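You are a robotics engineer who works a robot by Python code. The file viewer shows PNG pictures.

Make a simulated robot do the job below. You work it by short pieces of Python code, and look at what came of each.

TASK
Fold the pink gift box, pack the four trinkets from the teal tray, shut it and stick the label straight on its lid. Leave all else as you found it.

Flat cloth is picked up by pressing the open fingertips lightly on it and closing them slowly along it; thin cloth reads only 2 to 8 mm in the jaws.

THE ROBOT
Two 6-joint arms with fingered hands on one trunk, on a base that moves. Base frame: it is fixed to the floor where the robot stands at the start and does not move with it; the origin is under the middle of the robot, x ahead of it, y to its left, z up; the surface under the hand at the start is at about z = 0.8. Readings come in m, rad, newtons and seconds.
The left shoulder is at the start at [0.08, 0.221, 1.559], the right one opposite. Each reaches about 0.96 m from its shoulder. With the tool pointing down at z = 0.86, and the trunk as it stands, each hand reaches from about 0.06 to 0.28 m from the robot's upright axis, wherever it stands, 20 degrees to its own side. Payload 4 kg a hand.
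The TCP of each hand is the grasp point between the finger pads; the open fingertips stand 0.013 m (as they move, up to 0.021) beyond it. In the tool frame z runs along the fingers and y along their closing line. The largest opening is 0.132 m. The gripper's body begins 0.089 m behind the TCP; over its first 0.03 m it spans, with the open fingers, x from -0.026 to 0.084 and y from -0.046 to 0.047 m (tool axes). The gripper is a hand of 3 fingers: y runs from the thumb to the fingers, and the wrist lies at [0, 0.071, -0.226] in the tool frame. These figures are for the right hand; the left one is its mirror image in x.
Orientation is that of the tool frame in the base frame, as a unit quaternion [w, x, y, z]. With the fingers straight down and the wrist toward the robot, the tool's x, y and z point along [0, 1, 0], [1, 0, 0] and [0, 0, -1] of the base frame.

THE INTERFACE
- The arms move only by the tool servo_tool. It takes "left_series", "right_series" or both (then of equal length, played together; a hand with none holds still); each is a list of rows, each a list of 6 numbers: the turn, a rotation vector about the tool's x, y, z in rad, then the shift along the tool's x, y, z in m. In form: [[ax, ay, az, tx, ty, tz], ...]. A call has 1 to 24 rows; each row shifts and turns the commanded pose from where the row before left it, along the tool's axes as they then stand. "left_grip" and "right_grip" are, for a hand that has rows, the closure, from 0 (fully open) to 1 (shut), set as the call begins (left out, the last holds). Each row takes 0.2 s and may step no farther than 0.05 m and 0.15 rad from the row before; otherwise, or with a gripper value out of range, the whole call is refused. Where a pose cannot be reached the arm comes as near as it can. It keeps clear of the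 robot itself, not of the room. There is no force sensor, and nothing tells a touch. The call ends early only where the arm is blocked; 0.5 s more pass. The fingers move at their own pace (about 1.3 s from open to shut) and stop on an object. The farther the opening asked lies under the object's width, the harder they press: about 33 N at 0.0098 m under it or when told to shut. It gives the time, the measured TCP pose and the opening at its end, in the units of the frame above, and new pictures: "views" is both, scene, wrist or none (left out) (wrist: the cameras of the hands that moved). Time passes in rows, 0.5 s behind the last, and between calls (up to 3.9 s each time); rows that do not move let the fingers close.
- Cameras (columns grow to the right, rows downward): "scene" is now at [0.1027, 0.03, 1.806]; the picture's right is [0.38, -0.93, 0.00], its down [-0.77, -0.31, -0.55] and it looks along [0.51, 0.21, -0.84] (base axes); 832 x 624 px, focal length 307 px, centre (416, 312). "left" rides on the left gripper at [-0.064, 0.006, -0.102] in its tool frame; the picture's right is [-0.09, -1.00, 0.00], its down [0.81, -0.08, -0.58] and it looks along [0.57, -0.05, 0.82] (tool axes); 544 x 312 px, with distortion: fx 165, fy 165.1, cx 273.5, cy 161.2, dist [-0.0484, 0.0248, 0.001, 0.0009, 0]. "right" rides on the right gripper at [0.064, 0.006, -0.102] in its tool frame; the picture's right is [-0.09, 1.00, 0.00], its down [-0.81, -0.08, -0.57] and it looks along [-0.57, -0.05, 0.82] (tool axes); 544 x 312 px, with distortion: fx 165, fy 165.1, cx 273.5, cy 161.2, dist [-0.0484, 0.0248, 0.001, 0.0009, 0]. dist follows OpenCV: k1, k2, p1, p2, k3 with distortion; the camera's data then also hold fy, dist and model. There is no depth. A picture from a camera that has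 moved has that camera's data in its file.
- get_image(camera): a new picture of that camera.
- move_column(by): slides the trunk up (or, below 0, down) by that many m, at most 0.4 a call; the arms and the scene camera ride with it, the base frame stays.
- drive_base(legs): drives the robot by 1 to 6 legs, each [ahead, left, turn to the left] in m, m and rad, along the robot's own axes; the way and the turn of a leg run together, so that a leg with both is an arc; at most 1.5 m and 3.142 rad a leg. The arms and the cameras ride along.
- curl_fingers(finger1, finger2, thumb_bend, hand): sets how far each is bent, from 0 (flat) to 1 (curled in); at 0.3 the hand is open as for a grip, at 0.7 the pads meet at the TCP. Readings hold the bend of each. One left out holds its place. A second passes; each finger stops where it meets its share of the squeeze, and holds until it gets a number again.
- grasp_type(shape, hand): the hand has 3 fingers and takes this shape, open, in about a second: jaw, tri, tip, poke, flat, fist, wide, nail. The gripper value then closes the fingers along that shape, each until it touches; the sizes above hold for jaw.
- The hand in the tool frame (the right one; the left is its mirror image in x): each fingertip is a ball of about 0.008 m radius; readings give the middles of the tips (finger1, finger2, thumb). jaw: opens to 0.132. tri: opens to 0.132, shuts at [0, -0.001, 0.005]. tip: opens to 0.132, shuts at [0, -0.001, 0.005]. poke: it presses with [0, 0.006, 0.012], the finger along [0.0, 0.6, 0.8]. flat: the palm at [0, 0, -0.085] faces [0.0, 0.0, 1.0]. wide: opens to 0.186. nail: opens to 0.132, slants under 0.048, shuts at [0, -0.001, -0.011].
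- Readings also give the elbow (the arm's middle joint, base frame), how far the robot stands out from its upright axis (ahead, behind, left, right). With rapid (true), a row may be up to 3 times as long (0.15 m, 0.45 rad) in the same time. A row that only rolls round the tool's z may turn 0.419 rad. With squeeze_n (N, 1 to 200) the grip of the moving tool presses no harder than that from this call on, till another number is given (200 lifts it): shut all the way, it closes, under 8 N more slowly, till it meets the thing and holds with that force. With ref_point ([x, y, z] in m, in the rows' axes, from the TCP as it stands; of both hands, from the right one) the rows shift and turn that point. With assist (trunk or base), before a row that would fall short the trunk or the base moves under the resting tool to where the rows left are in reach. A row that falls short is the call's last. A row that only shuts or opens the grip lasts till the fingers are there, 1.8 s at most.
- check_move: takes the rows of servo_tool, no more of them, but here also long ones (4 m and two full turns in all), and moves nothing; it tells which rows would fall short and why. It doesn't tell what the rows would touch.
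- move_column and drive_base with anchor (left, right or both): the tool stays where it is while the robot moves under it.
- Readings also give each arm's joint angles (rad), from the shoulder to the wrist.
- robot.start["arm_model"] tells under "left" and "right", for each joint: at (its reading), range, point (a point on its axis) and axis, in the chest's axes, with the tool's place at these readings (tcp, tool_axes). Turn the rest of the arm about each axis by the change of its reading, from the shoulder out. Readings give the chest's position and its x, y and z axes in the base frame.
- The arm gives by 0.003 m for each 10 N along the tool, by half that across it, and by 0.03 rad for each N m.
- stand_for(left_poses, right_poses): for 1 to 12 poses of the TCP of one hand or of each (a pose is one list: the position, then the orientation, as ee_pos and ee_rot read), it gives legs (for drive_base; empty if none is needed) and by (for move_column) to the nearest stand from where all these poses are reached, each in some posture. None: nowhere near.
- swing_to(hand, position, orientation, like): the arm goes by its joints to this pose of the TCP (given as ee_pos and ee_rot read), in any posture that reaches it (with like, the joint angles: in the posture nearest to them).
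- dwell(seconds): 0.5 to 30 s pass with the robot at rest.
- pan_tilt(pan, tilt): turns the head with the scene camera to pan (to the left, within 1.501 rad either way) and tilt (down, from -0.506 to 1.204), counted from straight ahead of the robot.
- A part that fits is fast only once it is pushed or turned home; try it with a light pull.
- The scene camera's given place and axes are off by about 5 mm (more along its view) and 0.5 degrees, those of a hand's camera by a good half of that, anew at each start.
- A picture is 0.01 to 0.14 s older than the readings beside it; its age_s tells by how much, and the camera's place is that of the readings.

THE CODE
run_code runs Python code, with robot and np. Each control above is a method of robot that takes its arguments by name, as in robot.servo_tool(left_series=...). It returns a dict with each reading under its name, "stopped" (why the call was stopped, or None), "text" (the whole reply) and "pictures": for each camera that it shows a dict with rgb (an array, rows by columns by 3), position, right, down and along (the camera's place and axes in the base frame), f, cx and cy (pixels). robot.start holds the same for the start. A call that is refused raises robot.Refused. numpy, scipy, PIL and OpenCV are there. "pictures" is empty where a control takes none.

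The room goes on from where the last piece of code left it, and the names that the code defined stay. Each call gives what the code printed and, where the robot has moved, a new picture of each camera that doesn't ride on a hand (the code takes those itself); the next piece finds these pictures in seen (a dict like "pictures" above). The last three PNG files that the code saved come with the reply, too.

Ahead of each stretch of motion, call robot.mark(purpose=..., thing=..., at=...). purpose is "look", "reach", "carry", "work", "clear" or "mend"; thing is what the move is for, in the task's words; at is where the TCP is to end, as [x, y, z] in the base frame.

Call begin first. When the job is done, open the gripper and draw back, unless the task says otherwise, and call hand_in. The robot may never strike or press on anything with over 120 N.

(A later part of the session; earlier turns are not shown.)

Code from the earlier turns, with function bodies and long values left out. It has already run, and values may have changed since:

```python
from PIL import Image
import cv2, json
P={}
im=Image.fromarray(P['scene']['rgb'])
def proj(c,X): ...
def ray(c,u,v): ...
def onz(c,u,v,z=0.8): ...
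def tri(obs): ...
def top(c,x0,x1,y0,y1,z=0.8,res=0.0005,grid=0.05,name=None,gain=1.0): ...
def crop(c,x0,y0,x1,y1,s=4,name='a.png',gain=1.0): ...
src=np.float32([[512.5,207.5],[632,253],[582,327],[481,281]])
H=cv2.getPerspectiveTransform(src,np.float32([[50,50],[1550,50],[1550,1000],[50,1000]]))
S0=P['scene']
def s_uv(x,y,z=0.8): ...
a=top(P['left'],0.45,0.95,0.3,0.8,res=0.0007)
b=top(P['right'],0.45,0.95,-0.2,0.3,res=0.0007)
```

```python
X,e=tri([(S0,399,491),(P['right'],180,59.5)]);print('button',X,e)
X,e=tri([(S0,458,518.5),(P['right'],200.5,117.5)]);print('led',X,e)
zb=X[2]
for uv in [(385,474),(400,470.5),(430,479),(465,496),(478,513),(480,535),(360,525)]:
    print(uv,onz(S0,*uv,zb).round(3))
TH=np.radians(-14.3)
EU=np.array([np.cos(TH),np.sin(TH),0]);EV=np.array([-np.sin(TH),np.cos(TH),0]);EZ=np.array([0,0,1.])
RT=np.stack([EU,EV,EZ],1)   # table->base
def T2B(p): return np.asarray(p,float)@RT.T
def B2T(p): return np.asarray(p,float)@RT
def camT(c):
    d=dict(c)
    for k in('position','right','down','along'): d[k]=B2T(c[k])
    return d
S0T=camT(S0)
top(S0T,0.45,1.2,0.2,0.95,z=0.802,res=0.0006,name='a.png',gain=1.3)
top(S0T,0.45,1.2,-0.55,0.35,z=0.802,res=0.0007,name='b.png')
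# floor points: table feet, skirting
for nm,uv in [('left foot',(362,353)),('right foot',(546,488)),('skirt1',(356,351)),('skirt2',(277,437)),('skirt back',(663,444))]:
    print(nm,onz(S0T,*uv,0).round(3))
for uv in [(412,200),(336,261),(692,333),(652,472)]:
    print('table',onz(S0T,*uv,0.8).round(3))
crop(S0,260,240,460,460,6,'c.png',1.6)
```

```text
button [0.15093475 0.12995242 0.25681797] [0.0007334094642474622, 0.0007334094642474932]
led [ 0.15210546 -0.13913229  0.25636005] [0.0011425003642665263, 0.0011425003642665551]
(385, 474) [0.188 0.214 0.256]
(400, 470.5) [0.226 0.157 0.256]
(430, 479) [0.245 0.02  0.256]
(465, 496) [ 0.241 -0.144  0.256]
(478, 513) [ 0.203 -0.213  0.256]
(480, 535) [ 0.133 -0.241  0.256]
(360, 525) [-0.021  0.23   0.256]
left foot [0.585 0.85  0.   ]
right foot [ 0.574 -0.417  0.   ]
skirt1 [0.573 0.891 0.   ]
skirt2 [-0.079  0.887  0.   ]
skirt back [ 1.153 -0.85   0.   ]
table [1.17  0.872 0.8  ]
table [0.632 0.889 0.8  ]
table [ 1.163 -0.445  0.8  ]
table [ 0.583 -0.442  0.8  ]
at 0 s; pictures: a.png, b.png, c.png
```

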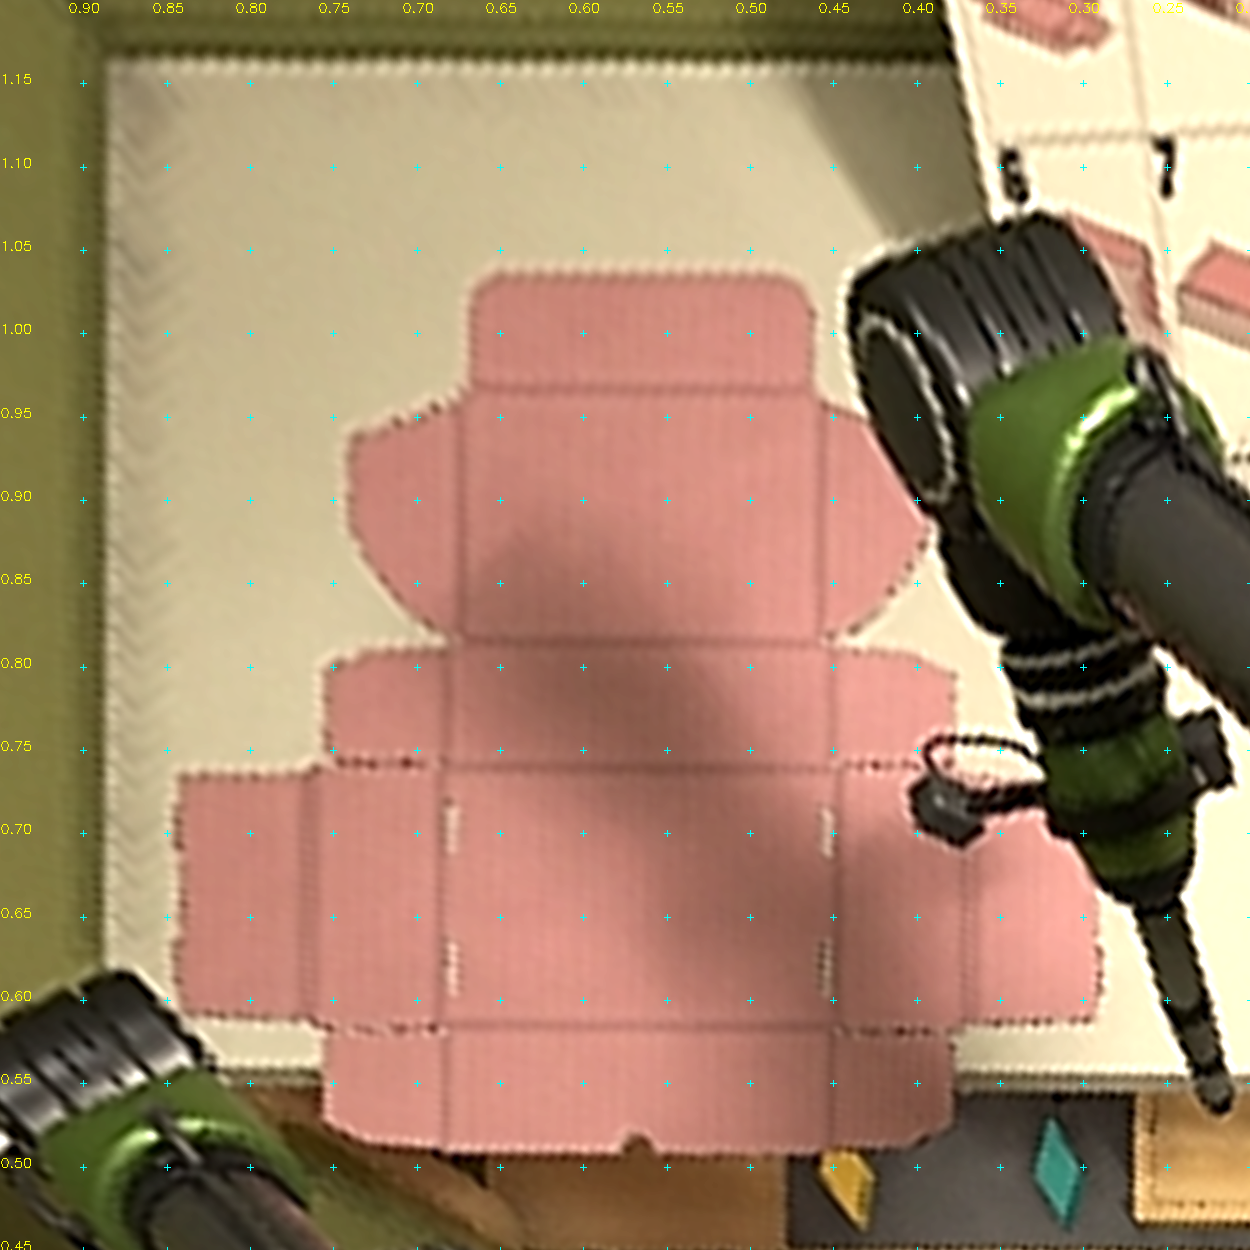

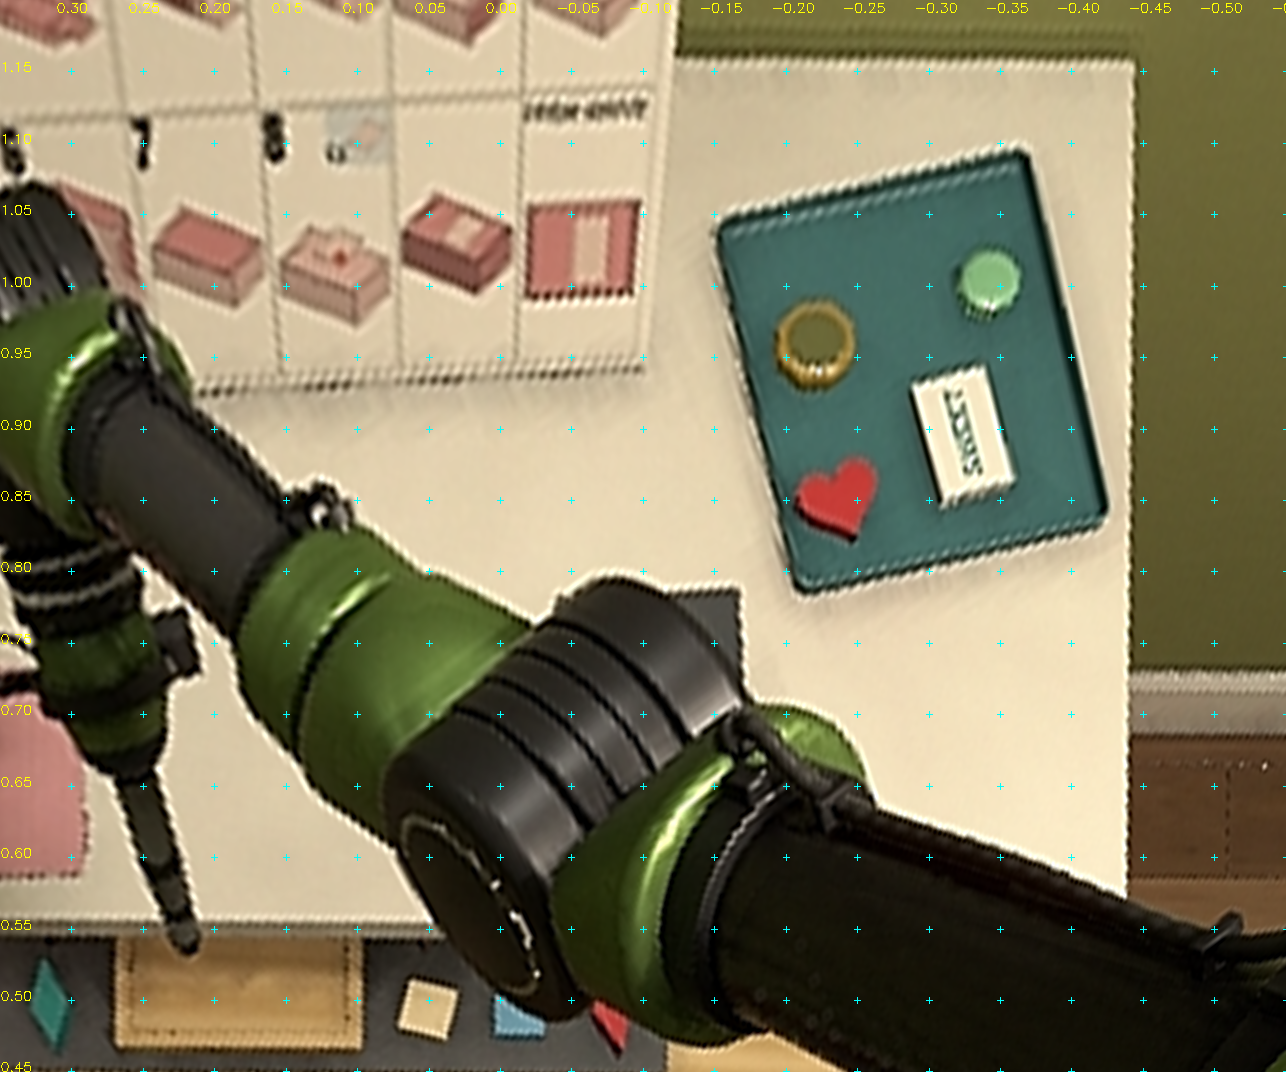

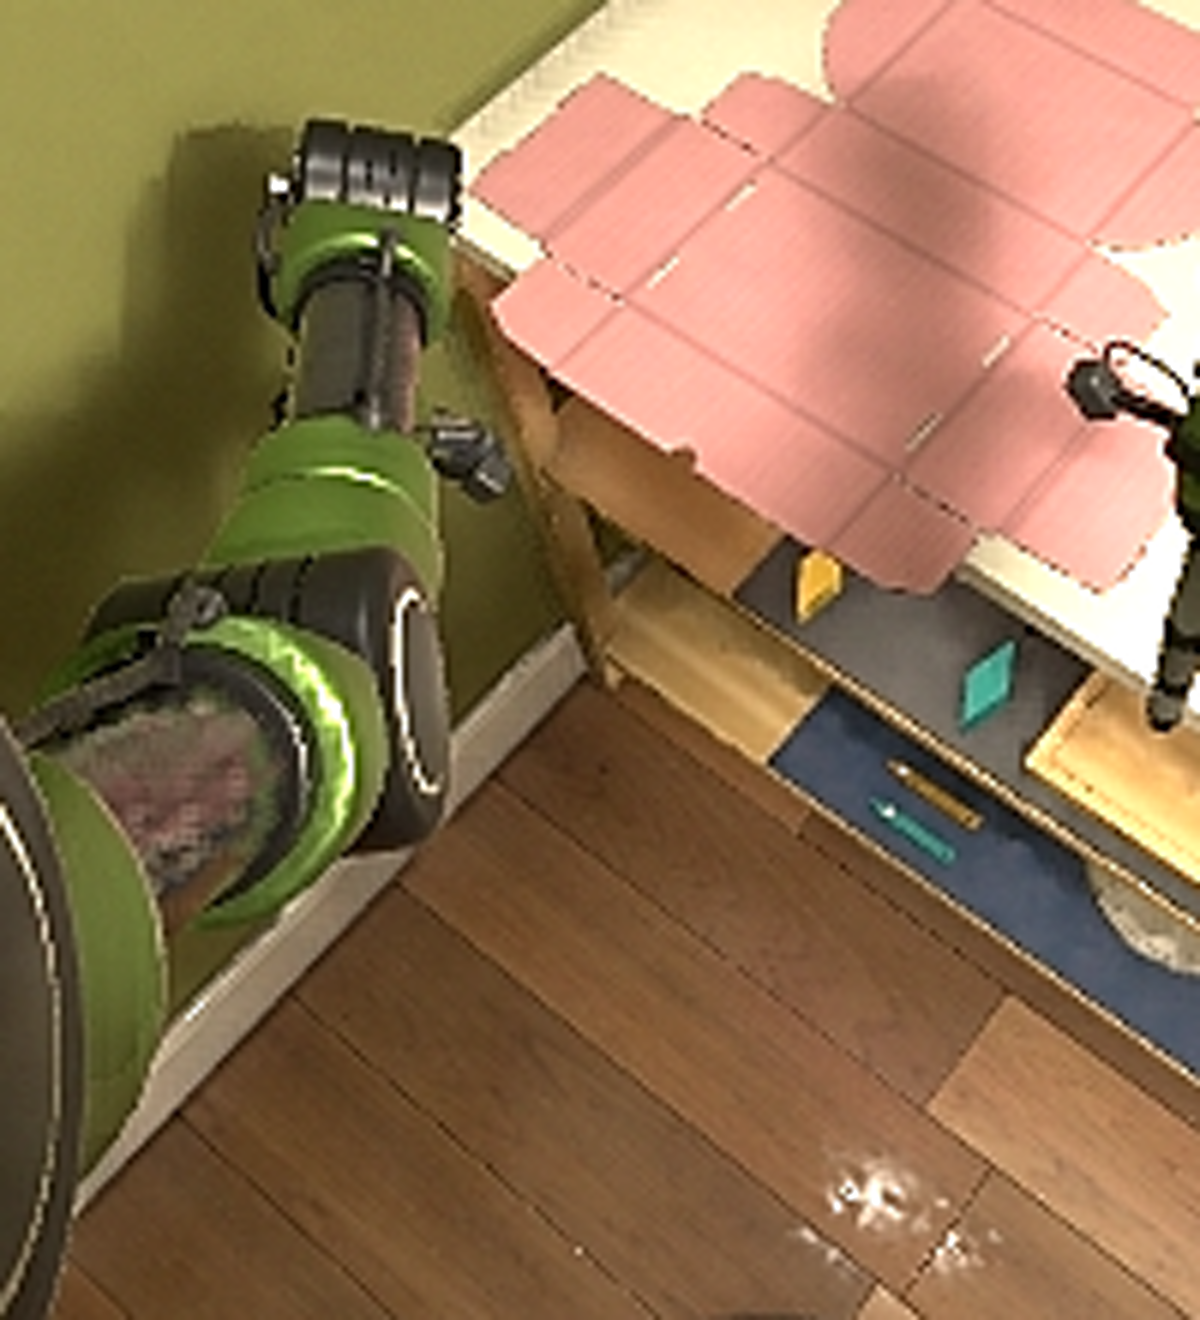

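```python
lib=r'''
import numpy as np, cv2
from PIL import Image
from scipy.spatial.transform import Rotation as Rot, Slerp
AM=robot.start['arm_model']
JI=[0,1,3,4,5,6]
def rodr(a,t):
    K=np.array([[0,-a[2],a[1]],[a[2],0,-a[0]],[-a[1],a[0],0]])
    return np.eye(3)+np.sin(t)*K+(1-np.cos(t))*K@K
ARM={}
for h in('left','right'):
    m=AM[h]
    ax=np.array(m['axis'])[JI]; ax/=np.linalg.norm(ax,axis=1)[:,None]
    Rt=Rot.from_matrix(np.array(m['tool_axes']).T).as_matrix()
    ARM[h]=dict(at=np.array(m['at'])[JI],rng=np.array(m['range'])[JI],pt=np.array(m['point'])[JI],ax=ax,tcp=np.array(m['tcp']),R=Rt)
def fk(h,q):
    a=ARM[h];R=np.eye(3);t=np.zeros(3);pts=[];axs=[]
    for i in range(6):
        p=R@a['pt'][i]+t; x=R@a['ax'][i]; pts.append(p);axs.append(x)
        Q=rodr(x,q[i]-a['at'][i]); R=Q@R; t=Q@(t-p)+p
    return R@a['tcp']+t,R@a['R'],np.array(pts),np.array(axs)
def ik(h,p,R,q0,it=60):
    q=np.array(q0,float)
    for _ in range(it):
        P_,R_,pts,axs=fk(h,q)
        e=np.r_[p-P_,0.3*Rot.from_matrix(R@R_.T).as_rotvec()]
        if np.linalg.norm(e)<1e-4: break
        J=np.vstack([np.cross(axs,P_-pts).T,0.3*axs.T])
        dq=J.T@np.linalg.solve(J@J.T+1e-5*np.eye(6),e)
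        q+=dq*min(1,0.4/np.abs(dq).max())
    return q,np.linalg.norm(e)
def margin(h,q):
    r=ARM[h]['rng'];return np.minimum(q-r[:,0],r[:,1]-q)
def ikall(h,p,R):
    out=[]
    for q3 in(-2.2,0,2.2):
        for q4 in(-1.2,1.2):
            q,e=ik(h,p,R,[0,0.4,1.2,q3,q4,0],80)
            q=(q+np.pi)%(2*np.pi)-np.pi
            if e<1e-3 and margin(h,q).min()>-0.02 and not any(np.abs(q-o).max()<0.05 for o in out): out.append(q)
    return out
def Rz(a): return rodr(np.array([0,0,1.]),np.radians(a))
def Ru(a): return rodr(np.array([1.,0,0]),np.radians(a))
def Rv(a): return rodr(np.array([0,1.,0]),np.radians(a))
def ori(z,y):
    z=np.array(z,float);z/=np.linalg.norm(z);y=np.array(y,float);y=y-z*(y@z);y/=np.linalg.norm(y)
    return np.stack([np.cross(y,z),y,z],1)
def stance(u,v,hd,z):
    R=Rz(hd);return np.array([u,v,z])+R@np.array([0.007,0.0014,0]),R
def toC(st,p,R): return st[1].T@(np.array(p)-st[0]),st[1].T@R
def q2R(q): return Rot.from_quat([q[1],q[2],q[3],q[0]]).as_matrix()
def R2q(R):
    q=Rot.from_matrix(R).as_quat();return [float(q[3]),float(q[0]),float(q[1]),float(q[2])]
'''
exec(lib)
np.set_printoptions(precision=4,suppress=True,linewidth=160)
for h in('left','right'):
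    p,R,pts,axs=fk(h,ARM[h]['at']);print(h,(pts-p)@R, axs@R)
# finger joints from the hand camera
c=P['right'];Rr=q2R(robot.start['right_ee_rot']);pr=np.array(robot.start['right_ee_pos'])
def intool(u,v,x):
    o=Rr.T@(c['position']-pr);d=Rr.T@ray(c,u,v);return o+d*(x-o[0])/d[0]
for nm,u,v,x in[('tip',762,263,0.012),('dip',790,268,0.021),('pip',830,338,0.022),('thumb tip',365,322,0),('t dip',360,335,0.009),('t pip',320,405,0.011),('prox',810,570,0.014),('tprox',365,600,0.0)]:
    print(nm,intool(u/2,v/2,x))
crop(S0,425,245,520,375,10,'a.png',1.5)
```

```text
left [[-0.2736 -0.3813 -0.7631]
 [-0.2736 -0.3815 -0.6595]
 [-0.1674 -0.206  -0.3433]
 [-0.1169 -0.1227 -0.2806]
 [-0.0001  0.0707 -0.2255]
 [-0.0001  0.0257 -0.172 ]] [[ 0.0004  0.002  -1.    ]
 [-0.8559  0.5172  0.0006]
 [-0.8559  0.5172  0.0006]
 [-0.5026 -0.8315 -0.2365]
 [-0.8434  0.4116  0.3453]
 [-0.      0.6428 -0.7661]]
right [[-0.2886 -0.4791 -0.6637]
 [-0.2887 -0.4793 -0.5601]
 [-0.1538 -0.2224 -0.3195]
 [-0.1066 -0.1324 -0.264 ]
 [ 0.      0.0707 -0.2255]
 [ 0.      0.0258 -0.172 ]] [[-0.0004 -0.0019  1.    ]
 [-0.8856  0.4645  0.0006]
 [-0.8856  0.4645  0.0006]
 [ 0.4582  0.8734  0.1652]
 [-0.8609  0.3898  0.327 ]
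 [-0.0001 -0.6428  0.766 ]]
tip [ 0.012   0.0713 -0.0054]
dip [ 0.021   0.0649 -0.0266]
pip [ 0.022   0.0542 -0.0563]
thumb tip [ 0.     -0.0697 -0.0033]
t dip [ 0.009  -0.0573 -0.0247]
t pip [ 0.011  -0.0517 -0.0543]
prox [ 0.014   0.0324 -0.0891]
tprox [ 0.     -0.0304 -0.0869]
at 0 s; pictures: a.png
```

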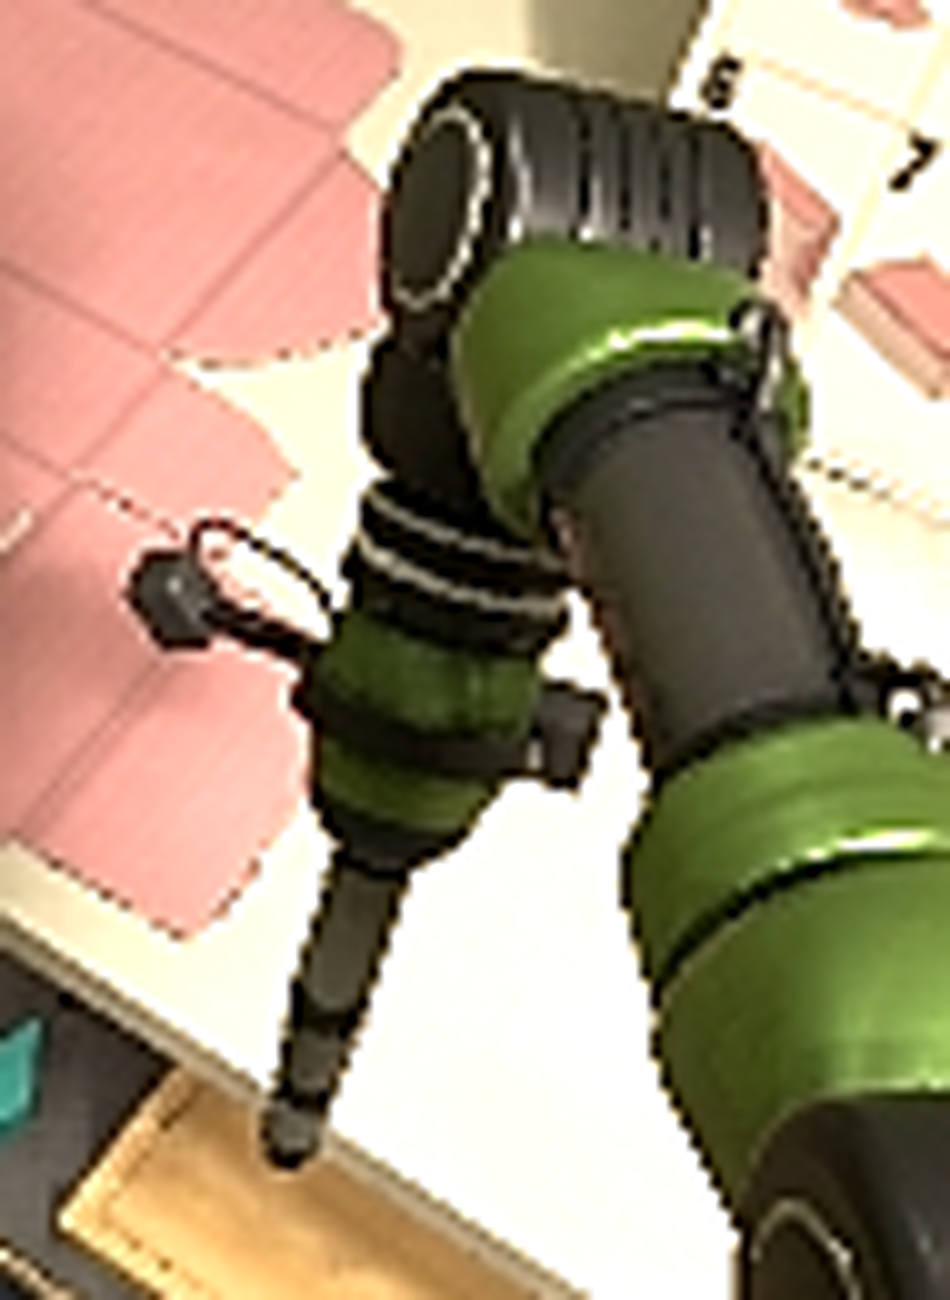

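```python
lib2=r'''
def interp(keys,dp=0.02,da=0.1):
    out=[(np.array(keys[0][0],float),keys[0][1])]
    for (p0,R0),(p1,R1) in zip(keys[:-1],keys[1:]):
        p0=np.array(p0,float);p1=np.array(p1,float);rv=Rot.from_matrix(R0.T@R1).as_rotvec()
        n=int(max(1,np.ceil(np.linalg.norm(p1-p0)/dp-1e-6),np.ceil(np.linalg.norm(rv)/da-1e-6)))
        for i in range(1,n+1):
            out.append((p0+(p1-p0)*i/n,R0@Rot.from_rotvec(rv*i/n).as_matrix()))
    return out
def track(h,st,poses,q0):
    qs=[];q=np.array(q0);emax=0
    for p,R in poses:
        q,e=ik(h,*toC(st,p,R),q,25);qs.append(q.copy());emax=max(emax,e)
    qs=np.array(qs);m=np.array([margin(h,q) for q in qs])
    return qs,m.min(0),emax,(np.abs(np.diff(qs,axis=0)).max() if len(qs)>1 else 0)
def best(h,st,poses):
    res=[]
    for q in ikall(h,*toC(st,*poses[0])):
        qs,m,e,s=track(h,st,poses,q);res.append((m.min()-10*e,m,e,s,qs))
    res.sort(key=lambda r:-r[0]);return res
'''
exec(lib2)
def Rp(psi): # pinch on front wall, thumb inside/top, fingers outside/under
    a=np.radians(psi);return ori([np.cos(a),0,-np.sin(a)],[-np.sin(a),0,-np.cos(a)])
def pinch_pose(ub,v,th,al,psi,r=0.056):
    t=np.radians(th);a=np.radians(al)
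    return np.array([ub-0.155*np.cos(t)-r*np.cos(a),v,0.802+0.155*np.sin(t)+r*np.sin(a)]),Rp(psi)
keys=[(np.array([0.47,0.61,0.825]),Rp(25)),pinch_pose(0.739,0.61,0,0,25)]
for th in range(10,91,10): keys.append(pinch_pose(0.72,0.58,th,th+10,max(25,th+10)))
for th in range(80,-1,-10): keys.append(pinch_pose(0.72,0.58,th,100,100+(90-th)*30/90))
LA=interp(keys)
for ur in(0.1,0.16,0.22):
  for vr in(0.25,0.33,0.42):
    for zs in(1.2,1.3,1.4):
        st=stance(ur,vr,0,zs);r=best('left',st,LA)
        print(ur,vr,zs,[ (round(x[0],2),int(x[1].argmin()),round(x[3],2)) for x in r])
```

```text
0.1 0.25 1.2 [(np.float64(-0.33), 4, np.float64(0.3)), (np.float64(-0.33), 4, np.float64(0.3))]
0.1 0.25 1.3 [(np.float64(-0.09), 4, np.float64(0.31)), (np.float64(-0.28), 3, np.float64(0.31))]
0.1 0.25 1.4 [(np.float64(0.04), 5, np.float64(0.33)), (np.float64(-0.28), 3, np.float64(0.33))]
0.1 0.33 1.2 [(np.float64(-0.35), 4, np.float64(0.73)), (np.float64(-0.35), 4, np.float64(0.73))]
0.1 0.33 1.3 [(np.float64(-0.1), 4, np.float64(0.88)), (np.float64(-0.28), 3, np.float64(0.88))]
0.1 0.33 1.4 [(np.float64(-0.09), 5, np.float64(0.98)), (np.float64(-0.28), 3, np.float64(0.98))]
0.1 0.42 1.2 [(np.float64(-0.34), 4, np.float64(0.47)), (np.float64(-0.34), 4, np.float64(0.47))]
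0.1 0.42 1.3 [(np.float64(-0.1), 4, np.float64(0.5)), (np.float64(-0.28), 3, np.float64(0.5))]
0.1 0.42 1.4 [(np.float64(-0.04), 5, np.float64(0.53)), (np.float64(-0.28), 3, np.float64(0.53))]
0.16 0.25 1.2 [(np.float64(-0.43), 4, np.float64(0.26)), (np.float64(-0.43), 4, np.float64(0.26))]
0.16 0.25 1.3 [(np.float64(-0.18), 4, np.float64(0.26)), (np.float64(-0.28), 3, np.float64(0.26))]
0.16 0.25 1.4 [(np.float64(0.05), 5, np.float64(0.28)), (np.float64(-0.28), 3, np.float64(0.28))]
0.16 0.33 1.2 [(np.float64(-0.45), 4, np.float64(0.56)), (np.float64(-0.45), 4, np.float64(0.56))]
0.16 0.33 1.3 [(np.float64(-0.19), 4, np.float64(0.63)), (np.float64(-0.28), 3, np.float64(0.63))]
0.16 0.33 1.4 [(np.float64(-0.09), 5, np.float64(0.72)), (np.float64(-0.28), 3, np.float64(0.72))]
0.16 0.42 1.2 [(np.float64(-0.45), 4, np.float64(0.47)), (np.float64(-0.45), 4, np.float64(0.47))]
0.16 0.42 1.3 [(np.float64(-0.18), 4, np.float64(0.47)), (np.float64(-0.28), 3, np.float64(0.47)), (np.float64(-1.28), 1, np.float64(1.15)), (np.float64(-3.16), 5, np.float64(1.16))]
0.16 0.42 1.4 [(np.float64(-0.04), 5, np.float64(0.46)), (np.float64(-0.28), 3, np.float64(0.47)), (np.float64(-1.15), 0, np.float64(0.47))]
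0.22 0.25 1.2 []
0.22 0.25 1.3 []
0.22 0.25 1.4 []
0.22 0.33 1.2 []
0.22 0.33 1.3 [(np.float64(-1.33), 1, np.float64(0.46))]
0.22 0.33 1.4 [(np.float64(-1.2), 0, np.float64(0.46))]
0.22 0.42 1.2 []
0.22 0.42 1.3 [(np.float64(-1.33), 1, np.float64(0.36))]
0.22 0.42 1.4 [(np.float64(-1.12), 0, np.float64(0.36))]
at 0 s; pictures: none, as the robot has not moved
```

```python
def Rp(psi,g=0,fu=False): # pinch on front wall; g>0: hand comes from the left
    a=np.radians(psi);R=ori([np.cos(a),0,-np.sin(a)],[-np.sin(a),0,-np.cos(a)])
    z=R[:,2]*np.cos(np.radians(g))-np.array([0,1,0])*np.sin(np.radians(g))
    return ori(z,R[:,1]*(-1 if fu else 1))
def pinch_pose(ub,v,th,al,psi,g,r=0.056):
    t=np.radians(th);a=np.radians(al)
    return np.array([ub-0.155*np.cos(t)-r*np.cos(a),v,0.802+0.155*np.sin(t)+r*np.sin(a)]),Rp(psi,g)
def mk(g,v0,v1):
    keys=[(np.array([0.48,v0+0.05*np.sin(np.radians(g)),0.825]),Rp(25,g)),pinch_pose(0.739,v0,0,0,25,g)]
    for th in range(10,91,10): keys.append(pinch_pose(0.71,v1,th,th,max(25,th+10),g))
    for th in range(80,-1,-10): keys.append(pinch_pose(0.71,v1,th,100,100+(90-th)*35/90,g))
    return interp(keys,0.03,0.12)
for g,v0,v1 in[(25,0.61,0.56),(-20,0.61,0.56),(0,0.52,0.47)]:
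  LA=mk(g,v0,v1)
  for ur in(0.1,0.17):
    for vr in(0.25,0.33,0.42,0.5):
      for zs in(1.35,1.45):
        st=stance(ur,vr,0,zs);r=best('left',st,LA)
        print(g,ur,vr,zs,[ ('%.2f j%d s%.2f'%(x[0],x[1].argmin(),x[3])) for x in r])
```

```text
25 0.1 0.25 1.35 ['0.00 j4 s0.18', '-0.23 j5 s0.18']
25 0.1 0.25 1.45 ['0.01 j3 s0.18', '-0.11 j5 s0.18']
25 0.1 0.33 1.35 ['0.03 j4 s0.24', '-0.37 j5 s0.24']
25 0.1 0.33 1.45 ['0.03 j3 s0.24', '-0.26 j5 s0.24']
25 0.1 0.42 1.35 ['0.07 j3 s0.49', '-0.53 j5 s0.49']
25 0.1 0.42 1.45 ['0.05 j3 s0.47', '-0.43 j5 s0.47']
25 0.1 0.5 1.35 ['-2.98 j5 s1.65', '-3.77 j3 s1.65']
25 0.1 0.5 1.45 ['-0.26 j5 s0.67', '-0.72 j3 s0.68']
25 0.17 0.25 1.35 ['-0.09 j4 s0.17', '-0.23 j5 s0.17']
25 0.17 0.25 1.45 ['0.01 j3 s0.17', '-0.10 j5 s0.17']
25 0.17 0.33 1.35 ['-0.05 j4 s0.22', '-0.38 j5 s0.22']
25 0.17 0.33 1.45 ['0.03 j3 s0.23', '-0.25 j5 s0.23']
25 0.17 0.42 1.35 ['0.01 j4 s0.45', '-0.55 j5 s0.45']
25 0.17 0.42 1.45 ['0.05 j3 s0.45', '-0.45 j5 s0.45', '-1.24 j0 s0.34']
25 0.17 0.5 1.35 ['-2.89 j5 s0.74', '-3.77 j3 s0.74']
25 0.17 0.5 1.45 ['-2.94 j5 s1.07', '-3.76 j3 s1.07']
-20 0.1 0.25 1.35 ['-3.18 j3 s1.00', '-3.65 j5 s1.00']
-20 0.1 0.25 1.45 ['-3.17 j3 s0.98']
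-20 0.1 0.33 1.35 ['-0.01 j3 s0.31', '-0.36 j5 s0.31']
-20 0.1 0.33 1.45 ['-0.03 j3 s0.32', '-0.27 j5 s0.32']
-20 0.1 0.42 1.35 ['-0.03 j3 s0.20', '-0.20 j5 s0.20']
-20 0.1 0.42 1.45 ['-0.05 j3 s0.21', '-0.10 j5 s0.21']
-20 0.1 0.5 1.35 ['-0.06 j3 s0.16', '-0.06 j5 s0.16']
-20 0.1 0.5 1.45 ['0.04 j5 s0.18', '-0.07 j3 s0.18']
-20 0.17 0.25 1.35 ['-3.19 j3 s1.38', '-3.67 j5 s1.38']
-20 0.17 0.25 1.45 ['-3.18 j3 s0.99', '-3.59 j5 s0.99']
-20 0.17 0.33 1.35 ['-0.06 j4 s0.70', '-0.37 j5 s0.70', '-1.12 j0 s0.70']
-20 0.17 0.33 1.45 ['-0.03 j3 s0.70', '-0.27 j5 s0.70', '-1.12 j0 s0.70']
-20 0.17 0.42 1.35 ['-0.09 j4 s0.21', '-0.20 j5 s0.21']
-20 0.17 0.42 1.45 ['-0.05 j3 s0.21', '-0.09 j5 s0.21']
-20 0.17 0.5 1.35 ['-0.11 j4 s0.15', '-0.11 j4 s0.15']
-20 0.17 0.5 1.45 ['0.06 j5 s0.15', '-0.08 j3 s0.15']
0 0.1 0.25 1.35 ['-0.20 j5 s0.27', '-0.39 j3 s0.27']
0 0.1 0.25 1.45 ['-0.17 j5 s0.21', '-0.31 j3 s0.21']
0 0.1 0.33 1.35 ['-0.02 j5 s0.39', '-0.30 j3 s0.39']
0 0.1 0.33 1.45 ['0.00 j5 s0.42', '-0.30 j3 s0.42']
0 0.1 0.42 1.35 ['0.01 j4 s0.22', '-0.31 j3 s0.22']
0 0.1 0.42 1.45 ['0.16 j5 s0.24', '-0.31 j3 s0.24']
0 0.1 0.5 1.35 ['0.06 j4 s0.17', '-0.32 j3 s0.17']
0 0.1 0.5 1.45 ['0.29 j5 s0.19', '-0.32 j3 s0.19']
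0 0.17 0.25 1.35 ['-0.17 j5 s0.77', '-0.32 j3 s0.78']
0 0.17 0.25 1.45 ['-0.18 j5 s0.70', '-0.33 j3 s0.71', '-1.32 j0 s0.98']
0 0.17 0.33 1.35 ['-0.09 j4 s0.74', '-0.30 j3 s0.74', '-1.15 j1 s1.04', '-1.15 j1 s1.01']
0 0.17 0.33 1.45 ['0.02 j5 s0.74', '-0.30 j3 s0.74', '-1.09 j0 s0.74']
0 0.17 0.42 1.35 ['-0.07 j4 s0.20', '-0.32 j3 s0.20']
0 0.17 0.42 1.45 ['0.18 j5 s0.21', '-0.32 j3 s0.21', '-0.90 j0 s1.69']
0 0.17 0.5 1.35 ['-0.04 j4 s0.15', '-0.33 j3 s0.15']
0 0.17 0.5 1.45 ['0.22 j4 s0.16', '-0.33 j3 s0.16']
at 0 s; pictures: none, as the robot has not moved
```

```python
lib3=r'''
DIM=dict(a=0.0775,b=0.1195,hf=0.075,hb=0.076,bw=0.1155,ear=0.073,lid=0.152,bl=0.108,tk=0.07,bt=0.1035,hs=0.075,st=0.007,hi=0.074,df=0.067)
def panels(D=DIM):
    a,b=D['a'],D['b'];Pn={}
    Pn['base']=(None,None,None,[(-a,-b),(a,-b),(a,b),(-a,b)])
    bw=D['bw'];xf=-a-D['hf'];xb=a+D['hb'];xl=xb+D['lid'];xt=xl+D['tk'];bl=D['bl'];bt=D['bt'];df=D['df']
    Pn['F']=('base',(-a,0),(0,1),[(-a,-bw),(-a,bw),(xf,bw),(xf,-bw)])
    Pn['B']=('base',(a,0),(0,-1),[(a,-bw),(a,bw),(xb,bw),(xb,-bw)])
    Pn['lid']=('B',(xb,0),(0,-1),[(xb,-bl),(xb,bl),(xl,bl),(xl,-bl)])
    Pn['T']=('lid',(xl,0),(0,-1),[(xl,-bt),(xl,bt),(xt-0.02,bt),(xt-0.006,bt-0.006),(xt,bt-0.02),(xt,-bt+0.02),(xt-0.006,-bt+0.006),(xt-0.02,-bt)])
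    for s,n in((1,'L'),(-1,'R')):
        e=bw+D['ear']
        Pn['eF'+n]=('F',(0,s*bw),(s,0),[(-a-0.003,s*bw),(-a-0.003,s*e),(xf+0.017,s*e),(xf+0.003,s*(e-0.03)),(xf+0.003,s*bw)])
        Pn['eB'+n]=('B',(0,s*bw),(s,0),[(a+0.003,s*bw),(a+0.003,s*e),(xb-0.018,s*e),(xb-0.004,s*(e-0.03)),(xb-0.004,s*bw)])
        y1=b+D['hs'];y2=y1+D['st'];y3=y2+D['hi'];w=a-0.002;wi=a-0.005
        Pn['S'+n]=('base',(0,s*b),(s,0),[(-w,s*b),(w,s*b),(w,s*y1),(-w,s*y1)])
        Pn['t'+n]=('S'+n,(0,s*y1),(s,0),[(-wi,s*y1),(wi,s*y1),(wi,s*y2),(-wi,s*y2)])
        Pn['I'+n]=('t'+n,(0,s*y2),(s,0),[(-wi,s*y2),(wi,s*y2),(wi,s*y3),(-wi,s*y3)])
        Pn['d'+n]=('lid',(0,s*bl),(s,0),[(xb+0.004,s*bl),(xb+0.012,s*(bl+0.02)),(xb+0.033,s*(bl+0.043)),(xb+0.06,s*(bl+0.06)),(xb+0.09,s*(bl+df)),(xl-0.03,s*(bl+df)),(xl-0.004,s*bl)])
    return Pn
def boxT(pose,ang,D=DIM):
    """pose=(u,v,yaw deg) or (R,t); returns per-panel transform of flat coords"""
    if len(pose)==3: R0=Rz(pose[2]);t0=np.array([pose[0],pose[1],ZC])
    else: R0,t0=pose
    Pn=panels(D);T={'base':(R0,t0)}
    for n,(par,pt,ax,poly) in Pn.items():
        if par is None: continue
        Q=rodr(np.array([ax[0],ax[1],0.]),np.radians(ang.get(n,0)));p=np.array([pt[0],pt[1],0.])
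        R,t=T[par];T[n]=(R@Q,R@(p-Q@p)+t)
    return T,Pn
def boxpoly(pose,ang,D=DIM):
    T,Pn=boxT(pose,ang,D)
    return {n:np.c_[np.array(Pn[n][3]),np.zeros(len(Pn[n][3]))]@T[n][0].T+T[n][1] for n in Pn}
def boxpts(pose,ang,step=0.008):
    T,Pn=boxT(pose,ang);out={}
    for n in Pn:
        poly=np.array(Pn[n][3]);lo=poly.min(0);hi=poly.max(0)
        g=np.stack(np.meshgrid(np.arange(lo[0],hi[0],step),np.arange(lo[1],hi[1],step)),-1).reshape(-1,2)
        cn=(poly*1000).astype(np.float32);g=g[[cv2.pointPolygonTest(cn,(float(x*1000),float(y*1000)),False)>=0 for x,y in g]]
        ed=np.vstack([np.linspace(poly[i],poly[(i+1)%len(poly)],int(np.linalg.norm(poly[i]-poly[(i+1)%len(poly)])/0.005)+2) for i in range(len(poly))])
        g=np.vstack([g,ed]);out[n]=np.c_[g,np.zeros(len(g))]@T[n][0].T+T[n][1]
    return out
ZC=0.802
def fingerchain(gap):
    s=gap/0.132;zt=0.005+0.032*s*(1-s)
    return [(0.030,-0.095),(0.033+0.021*s,-0.050-0.006*s),(0.022+0.042*s,-0.022-0.005*s+0.016*s*(1-s)),(0.008+gap/2,zt)]
def handcaps(h,gap):
    m=1 if h=='right' else -1;C=[];ch=fingerchain(gap)
    for nm,x,sg in(('f1',0.012*m,1),('f2',-0.012*m,1),('th',0,-1)):
        for i,r in enumerate((0.011,0.0095,0.008)):
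            C.append((nm+str(i),(x,sg*ch[i][0],ch[i][1]),(x,sg*ch[i+1][0],ch[i+1][1]),r))
    C+=[('palm',(0,-0.02,-0.112),(0,0.02,-0.112),0.027),('body',(0,0,-0.125),(0,0.02,-0.165),0.038),('cam',(0.03*m,0.006,-0.115),(0.068*m,0.006,-0.108),0.019),('neck',(0,0.02,-0.165),(0,0.071,-0.226),0.04),('wrist',(0,0.071,-0.226),(0,0.071,-0.226),0.062)]
    return C
def caps(h,p,R,gap,st=None,q=None):
    C=[(n,p+R@np.array(a),p+R@np.array(b),r) for n,a,b,r in handcaps(h,gap)]
    if q is not None:
        _,_,pts,_=fk(h,q);pts=pts@st[1].T+st[0]
        C+=[('fore',pts[4],pts[2],0.048),('elbow',pts[2],pts[2],0.08),('upper',pts[2],pts[1],0.06)]
    return C
def segd(X,a,b):
    d=b-a;t=np.clip((X-a)@d/max(d@d,1e-12),0,1);return np.linalg.norm(X-a-t[:,None]*d,axis=1).min()
def clear(C,pts,lim=0.01):
    out=[]
    for n,a,b,r in C:
        for k,X in pts.items():
            d=segd(X,a,b)-r
            if d<lim: out.append((round(d,3),n,k))
    return sorted(out)
def capcap(C1,C2):
    return min((round(segd(np.linspace(a,b,12),c,d)-r-s,3),n,m) for n,a,b,r in C1 for m,c,d,s in C2)
def overlay(c,polys,box=None,s=4,name='a.png',gain=1.2,C=None,col=(0,255,255),only=None):
    H,W=c['rgb'].shape[:2]
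    if box is None:
        uv=proj(c,np.vstack(list(polys.values())));box=(max(0,int(uv[:,0].min())-20),max(0,int(uv[:,1].min())-20),min(W,int(uv[:,0].max())+20),min(H,int(uv[:,1].max())+20))
    x0,y0,x1,y1=box
    im=cv2.resize(np.clip(c['rgb'][y0:y1,x0:x1]*gain,0,255).astype(np.uint8),None,fx=s,fy=s,interpolation=cv2.INTER_CUBIC)
    def line(a,b,col):
        X=np.linspace(a,b,14);d=X-c['position'];z=d@c['along'];ok=z>0.4*np.linalg.norm(d,axis=1)
        uv=(proj(c,X)-[x0,y0]+PXO)*s-0.5
        for i in range(13):
            if ok[i] and ok[i+1]: cv2.line(im,tuple(np.round(uv[i]).astype(int).tolist()),tuple(np.round(uv[i+1]).astype(int).tolist()),col,1,cv2.LINE_AA)
    for n,Pg in polys.items():
        if only and n not in only: continue
        for i in range(len(Pg)): line(Pg[i],Pg[(i+1)%len(Pg)],col)
    for n,a,b,r in (C or []): line(a,b,(255,255,0))
    if name: Image.fromarray(im).save(name)
    return im
PXO=0.5
'''
exec(lib3)
B0=(0.6615,0.5665,0)
overlay(S0T,boxpoly(B0,{}),s=8,name='a.png')
overlay(camT(P['left']),boxpoly(B0,{}),box=(0,0,200,230),s=5,name='b.png')
print('card',tri([(S0T,*proj(S0T,[1.13,0.077,0.802])),(camT(P['right']),522.4,230)]))
def raised(ub,v,th):
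    R=Rv(th);return (R,np.array([ub,v,ZC])-R@np.array([DIM['a'],0,0]))
def mkR(g,v0,v1,ub,v2,ub2,top=85):
    keys=[(np.array([0.47,v0+0.06*np.sin(np.radians(g)),0.828]),Rp(25,g)),pinch_pose(0.739,v0,0,0,25,g),pinch_pose(ub,v1,0,5,25,g)]
    for th in np.linspace(0,top,9)[1:]: keys.append(pinch_pose(ub,v1,th,th-10*th/top,max(25,th-10),g))
    for s in np.linspace(0,1,9)[1:]: keys.append(pinch_pose(ub+(ub2-ub)*s,v1+(v2-v1)*s,top*(1-s),top-10+(110-top)*s,top-10+(145-top)*s,g))
    return interp(keys,0.03,0.12)
for g in(0,-12):
  RA=mkR(g,0.517,0.417,0.69,0.38,0.72)
  for ur in(0.05,0.1,0.15):
    for vr in(0.3,0.37,0.44):
      for zs in(1.4,1.47):
        st=stance(ur,vr,0,zs);r=best('right',st,RA)
        print(g,ur,vr,zs,[ ('%.2f j%d s%.2f'%(x[0],x[1].argmin(),x[3])) for x in r])
```

```text
card (array([0.9988, 0.0719, 0.9258]), [0.003154668682608643, 0.0031546686826090515])
0 0.05 0.3 1.4 ['-0.01 j2 s0.32', '-1.61 j2 s0.40']
0 0.05 0.3 1.47 []
0 0.05 0.37 1.4 ['0.26 j5 s0.20', '-0.31 j3 s0.20']
0 0.05 0.37 1.47 ['-0.52 j2 s0.48', '-1.72 j2 s0.48']
0 0.05 0.44 1.4 ['0.15 j5 s0.25', '-0.30 j3 s0.25']
0 0.05 0.44 1.47 ['-1.52 j2 s0.53', '-1.52 j2 s0.53']
0 0.1 0.3 1.4 ['0.22 j4 s0.26', '-1.55 j2 s0.31']
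0 0.1 0.3 1.47 []
0 0.1 0.37 1.4 ['0.24 j4 s0.18', '-0.32 j3 s0.18']
0 0.1 0.37 1.47 ['-0.66 j3 s0.60', '-1.80 j2 s0.40']
0 0.1 0.44 1.4 ['0.17 j5 s0.22', '-0.31 j3 s0.22']
0 0.1 0.44 1.47 ['0.17 j5 s0.22', '-0.31 j3 s0.22']
0 0.15 0.3 1.4 ['0.22 j4 s0.32', '-0.33 j3 s0.32']
0 0.15 0.3 1.47 []
0 0.15 0.37 1.4 ['0.18 j4 s0.16', '-0.32 j3 s0.16']
0 0.15 0.37 1.47 ['-0.62 j3 s0.40', '-1.88 j2 s0.50']
0 0.15 0.44 1.4 ['0.17 j4 s0.19', '-0.31 j3 s0.19']
0 0.15 0.44 1.47 ['0.20 j5 s0.21', '-0.31 j3 s0.21']
-12 0.05 0.3 1.4 ['0.42 j4 s0.23', '-0.46 j3 s0.23']
-12 0.05 0.3 1.47 []
-12 0.05 0.37 1.4 ['0.32 j5 s0.28', '-0.46 j3 s0.28']
-12 0.05 0.37 1.47 ['0.10 j2 s0.34', '-0.59 j3 s0.34']
-12 0.05 0.44 1.4 ['0.22 j5 s0.40', '-0.45 j3 s0.40']
-12 0.05 0.44 1.47 ['0.17 j5 s0.42', '-0.45 j3 s0.42']
-12 0.1 0.3 1.4 ['0.35 j4 s0.20', '-0.46 j3 s0.20']
-12 0.1 0.3 1.47 []
-12 0.1 0.37 1.4 ['0.30 j4 s0.24', '-0.46 j3 s0.24']
-12 0.1 0.37 1.47 ['0.29 j5 s0.25', '-1.65 j2 s0.79']
-12 0.1 0.44 1.4 ['0.25 j5 s0.33', '-0.45 j3 s0.33']
-12 0.1 0.44 1.47 ['0.21 j5 s0.35', '-0.45 j3 s0.35']
-12 0.15 0.3 1.4 ['0.30 j4 s0.18', '-0.46 j3 s0.18']
-12 0.15 0.3 1.47 ['-0.51 j2 s0.41', '-0.78 j3 s0.41']
-12 0.15 0.37 1.4 ['0.26 j4 s0.21', '-0.46 j3 s0.21']
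-12 0.15 0.37 1.47 ['0.32 j0 s0.25', '-0.46 j3 s0.25']
-12 0.15 0.44 1.4 ['0.22 j4 s0.28', '-0.46 j3 s0.28']
-12 0.15 0.44 1.47 ['0.25 j5 s0.31', '-0.45 j3 s0.31']
at 0 s; pictures: a.png, b.png
```

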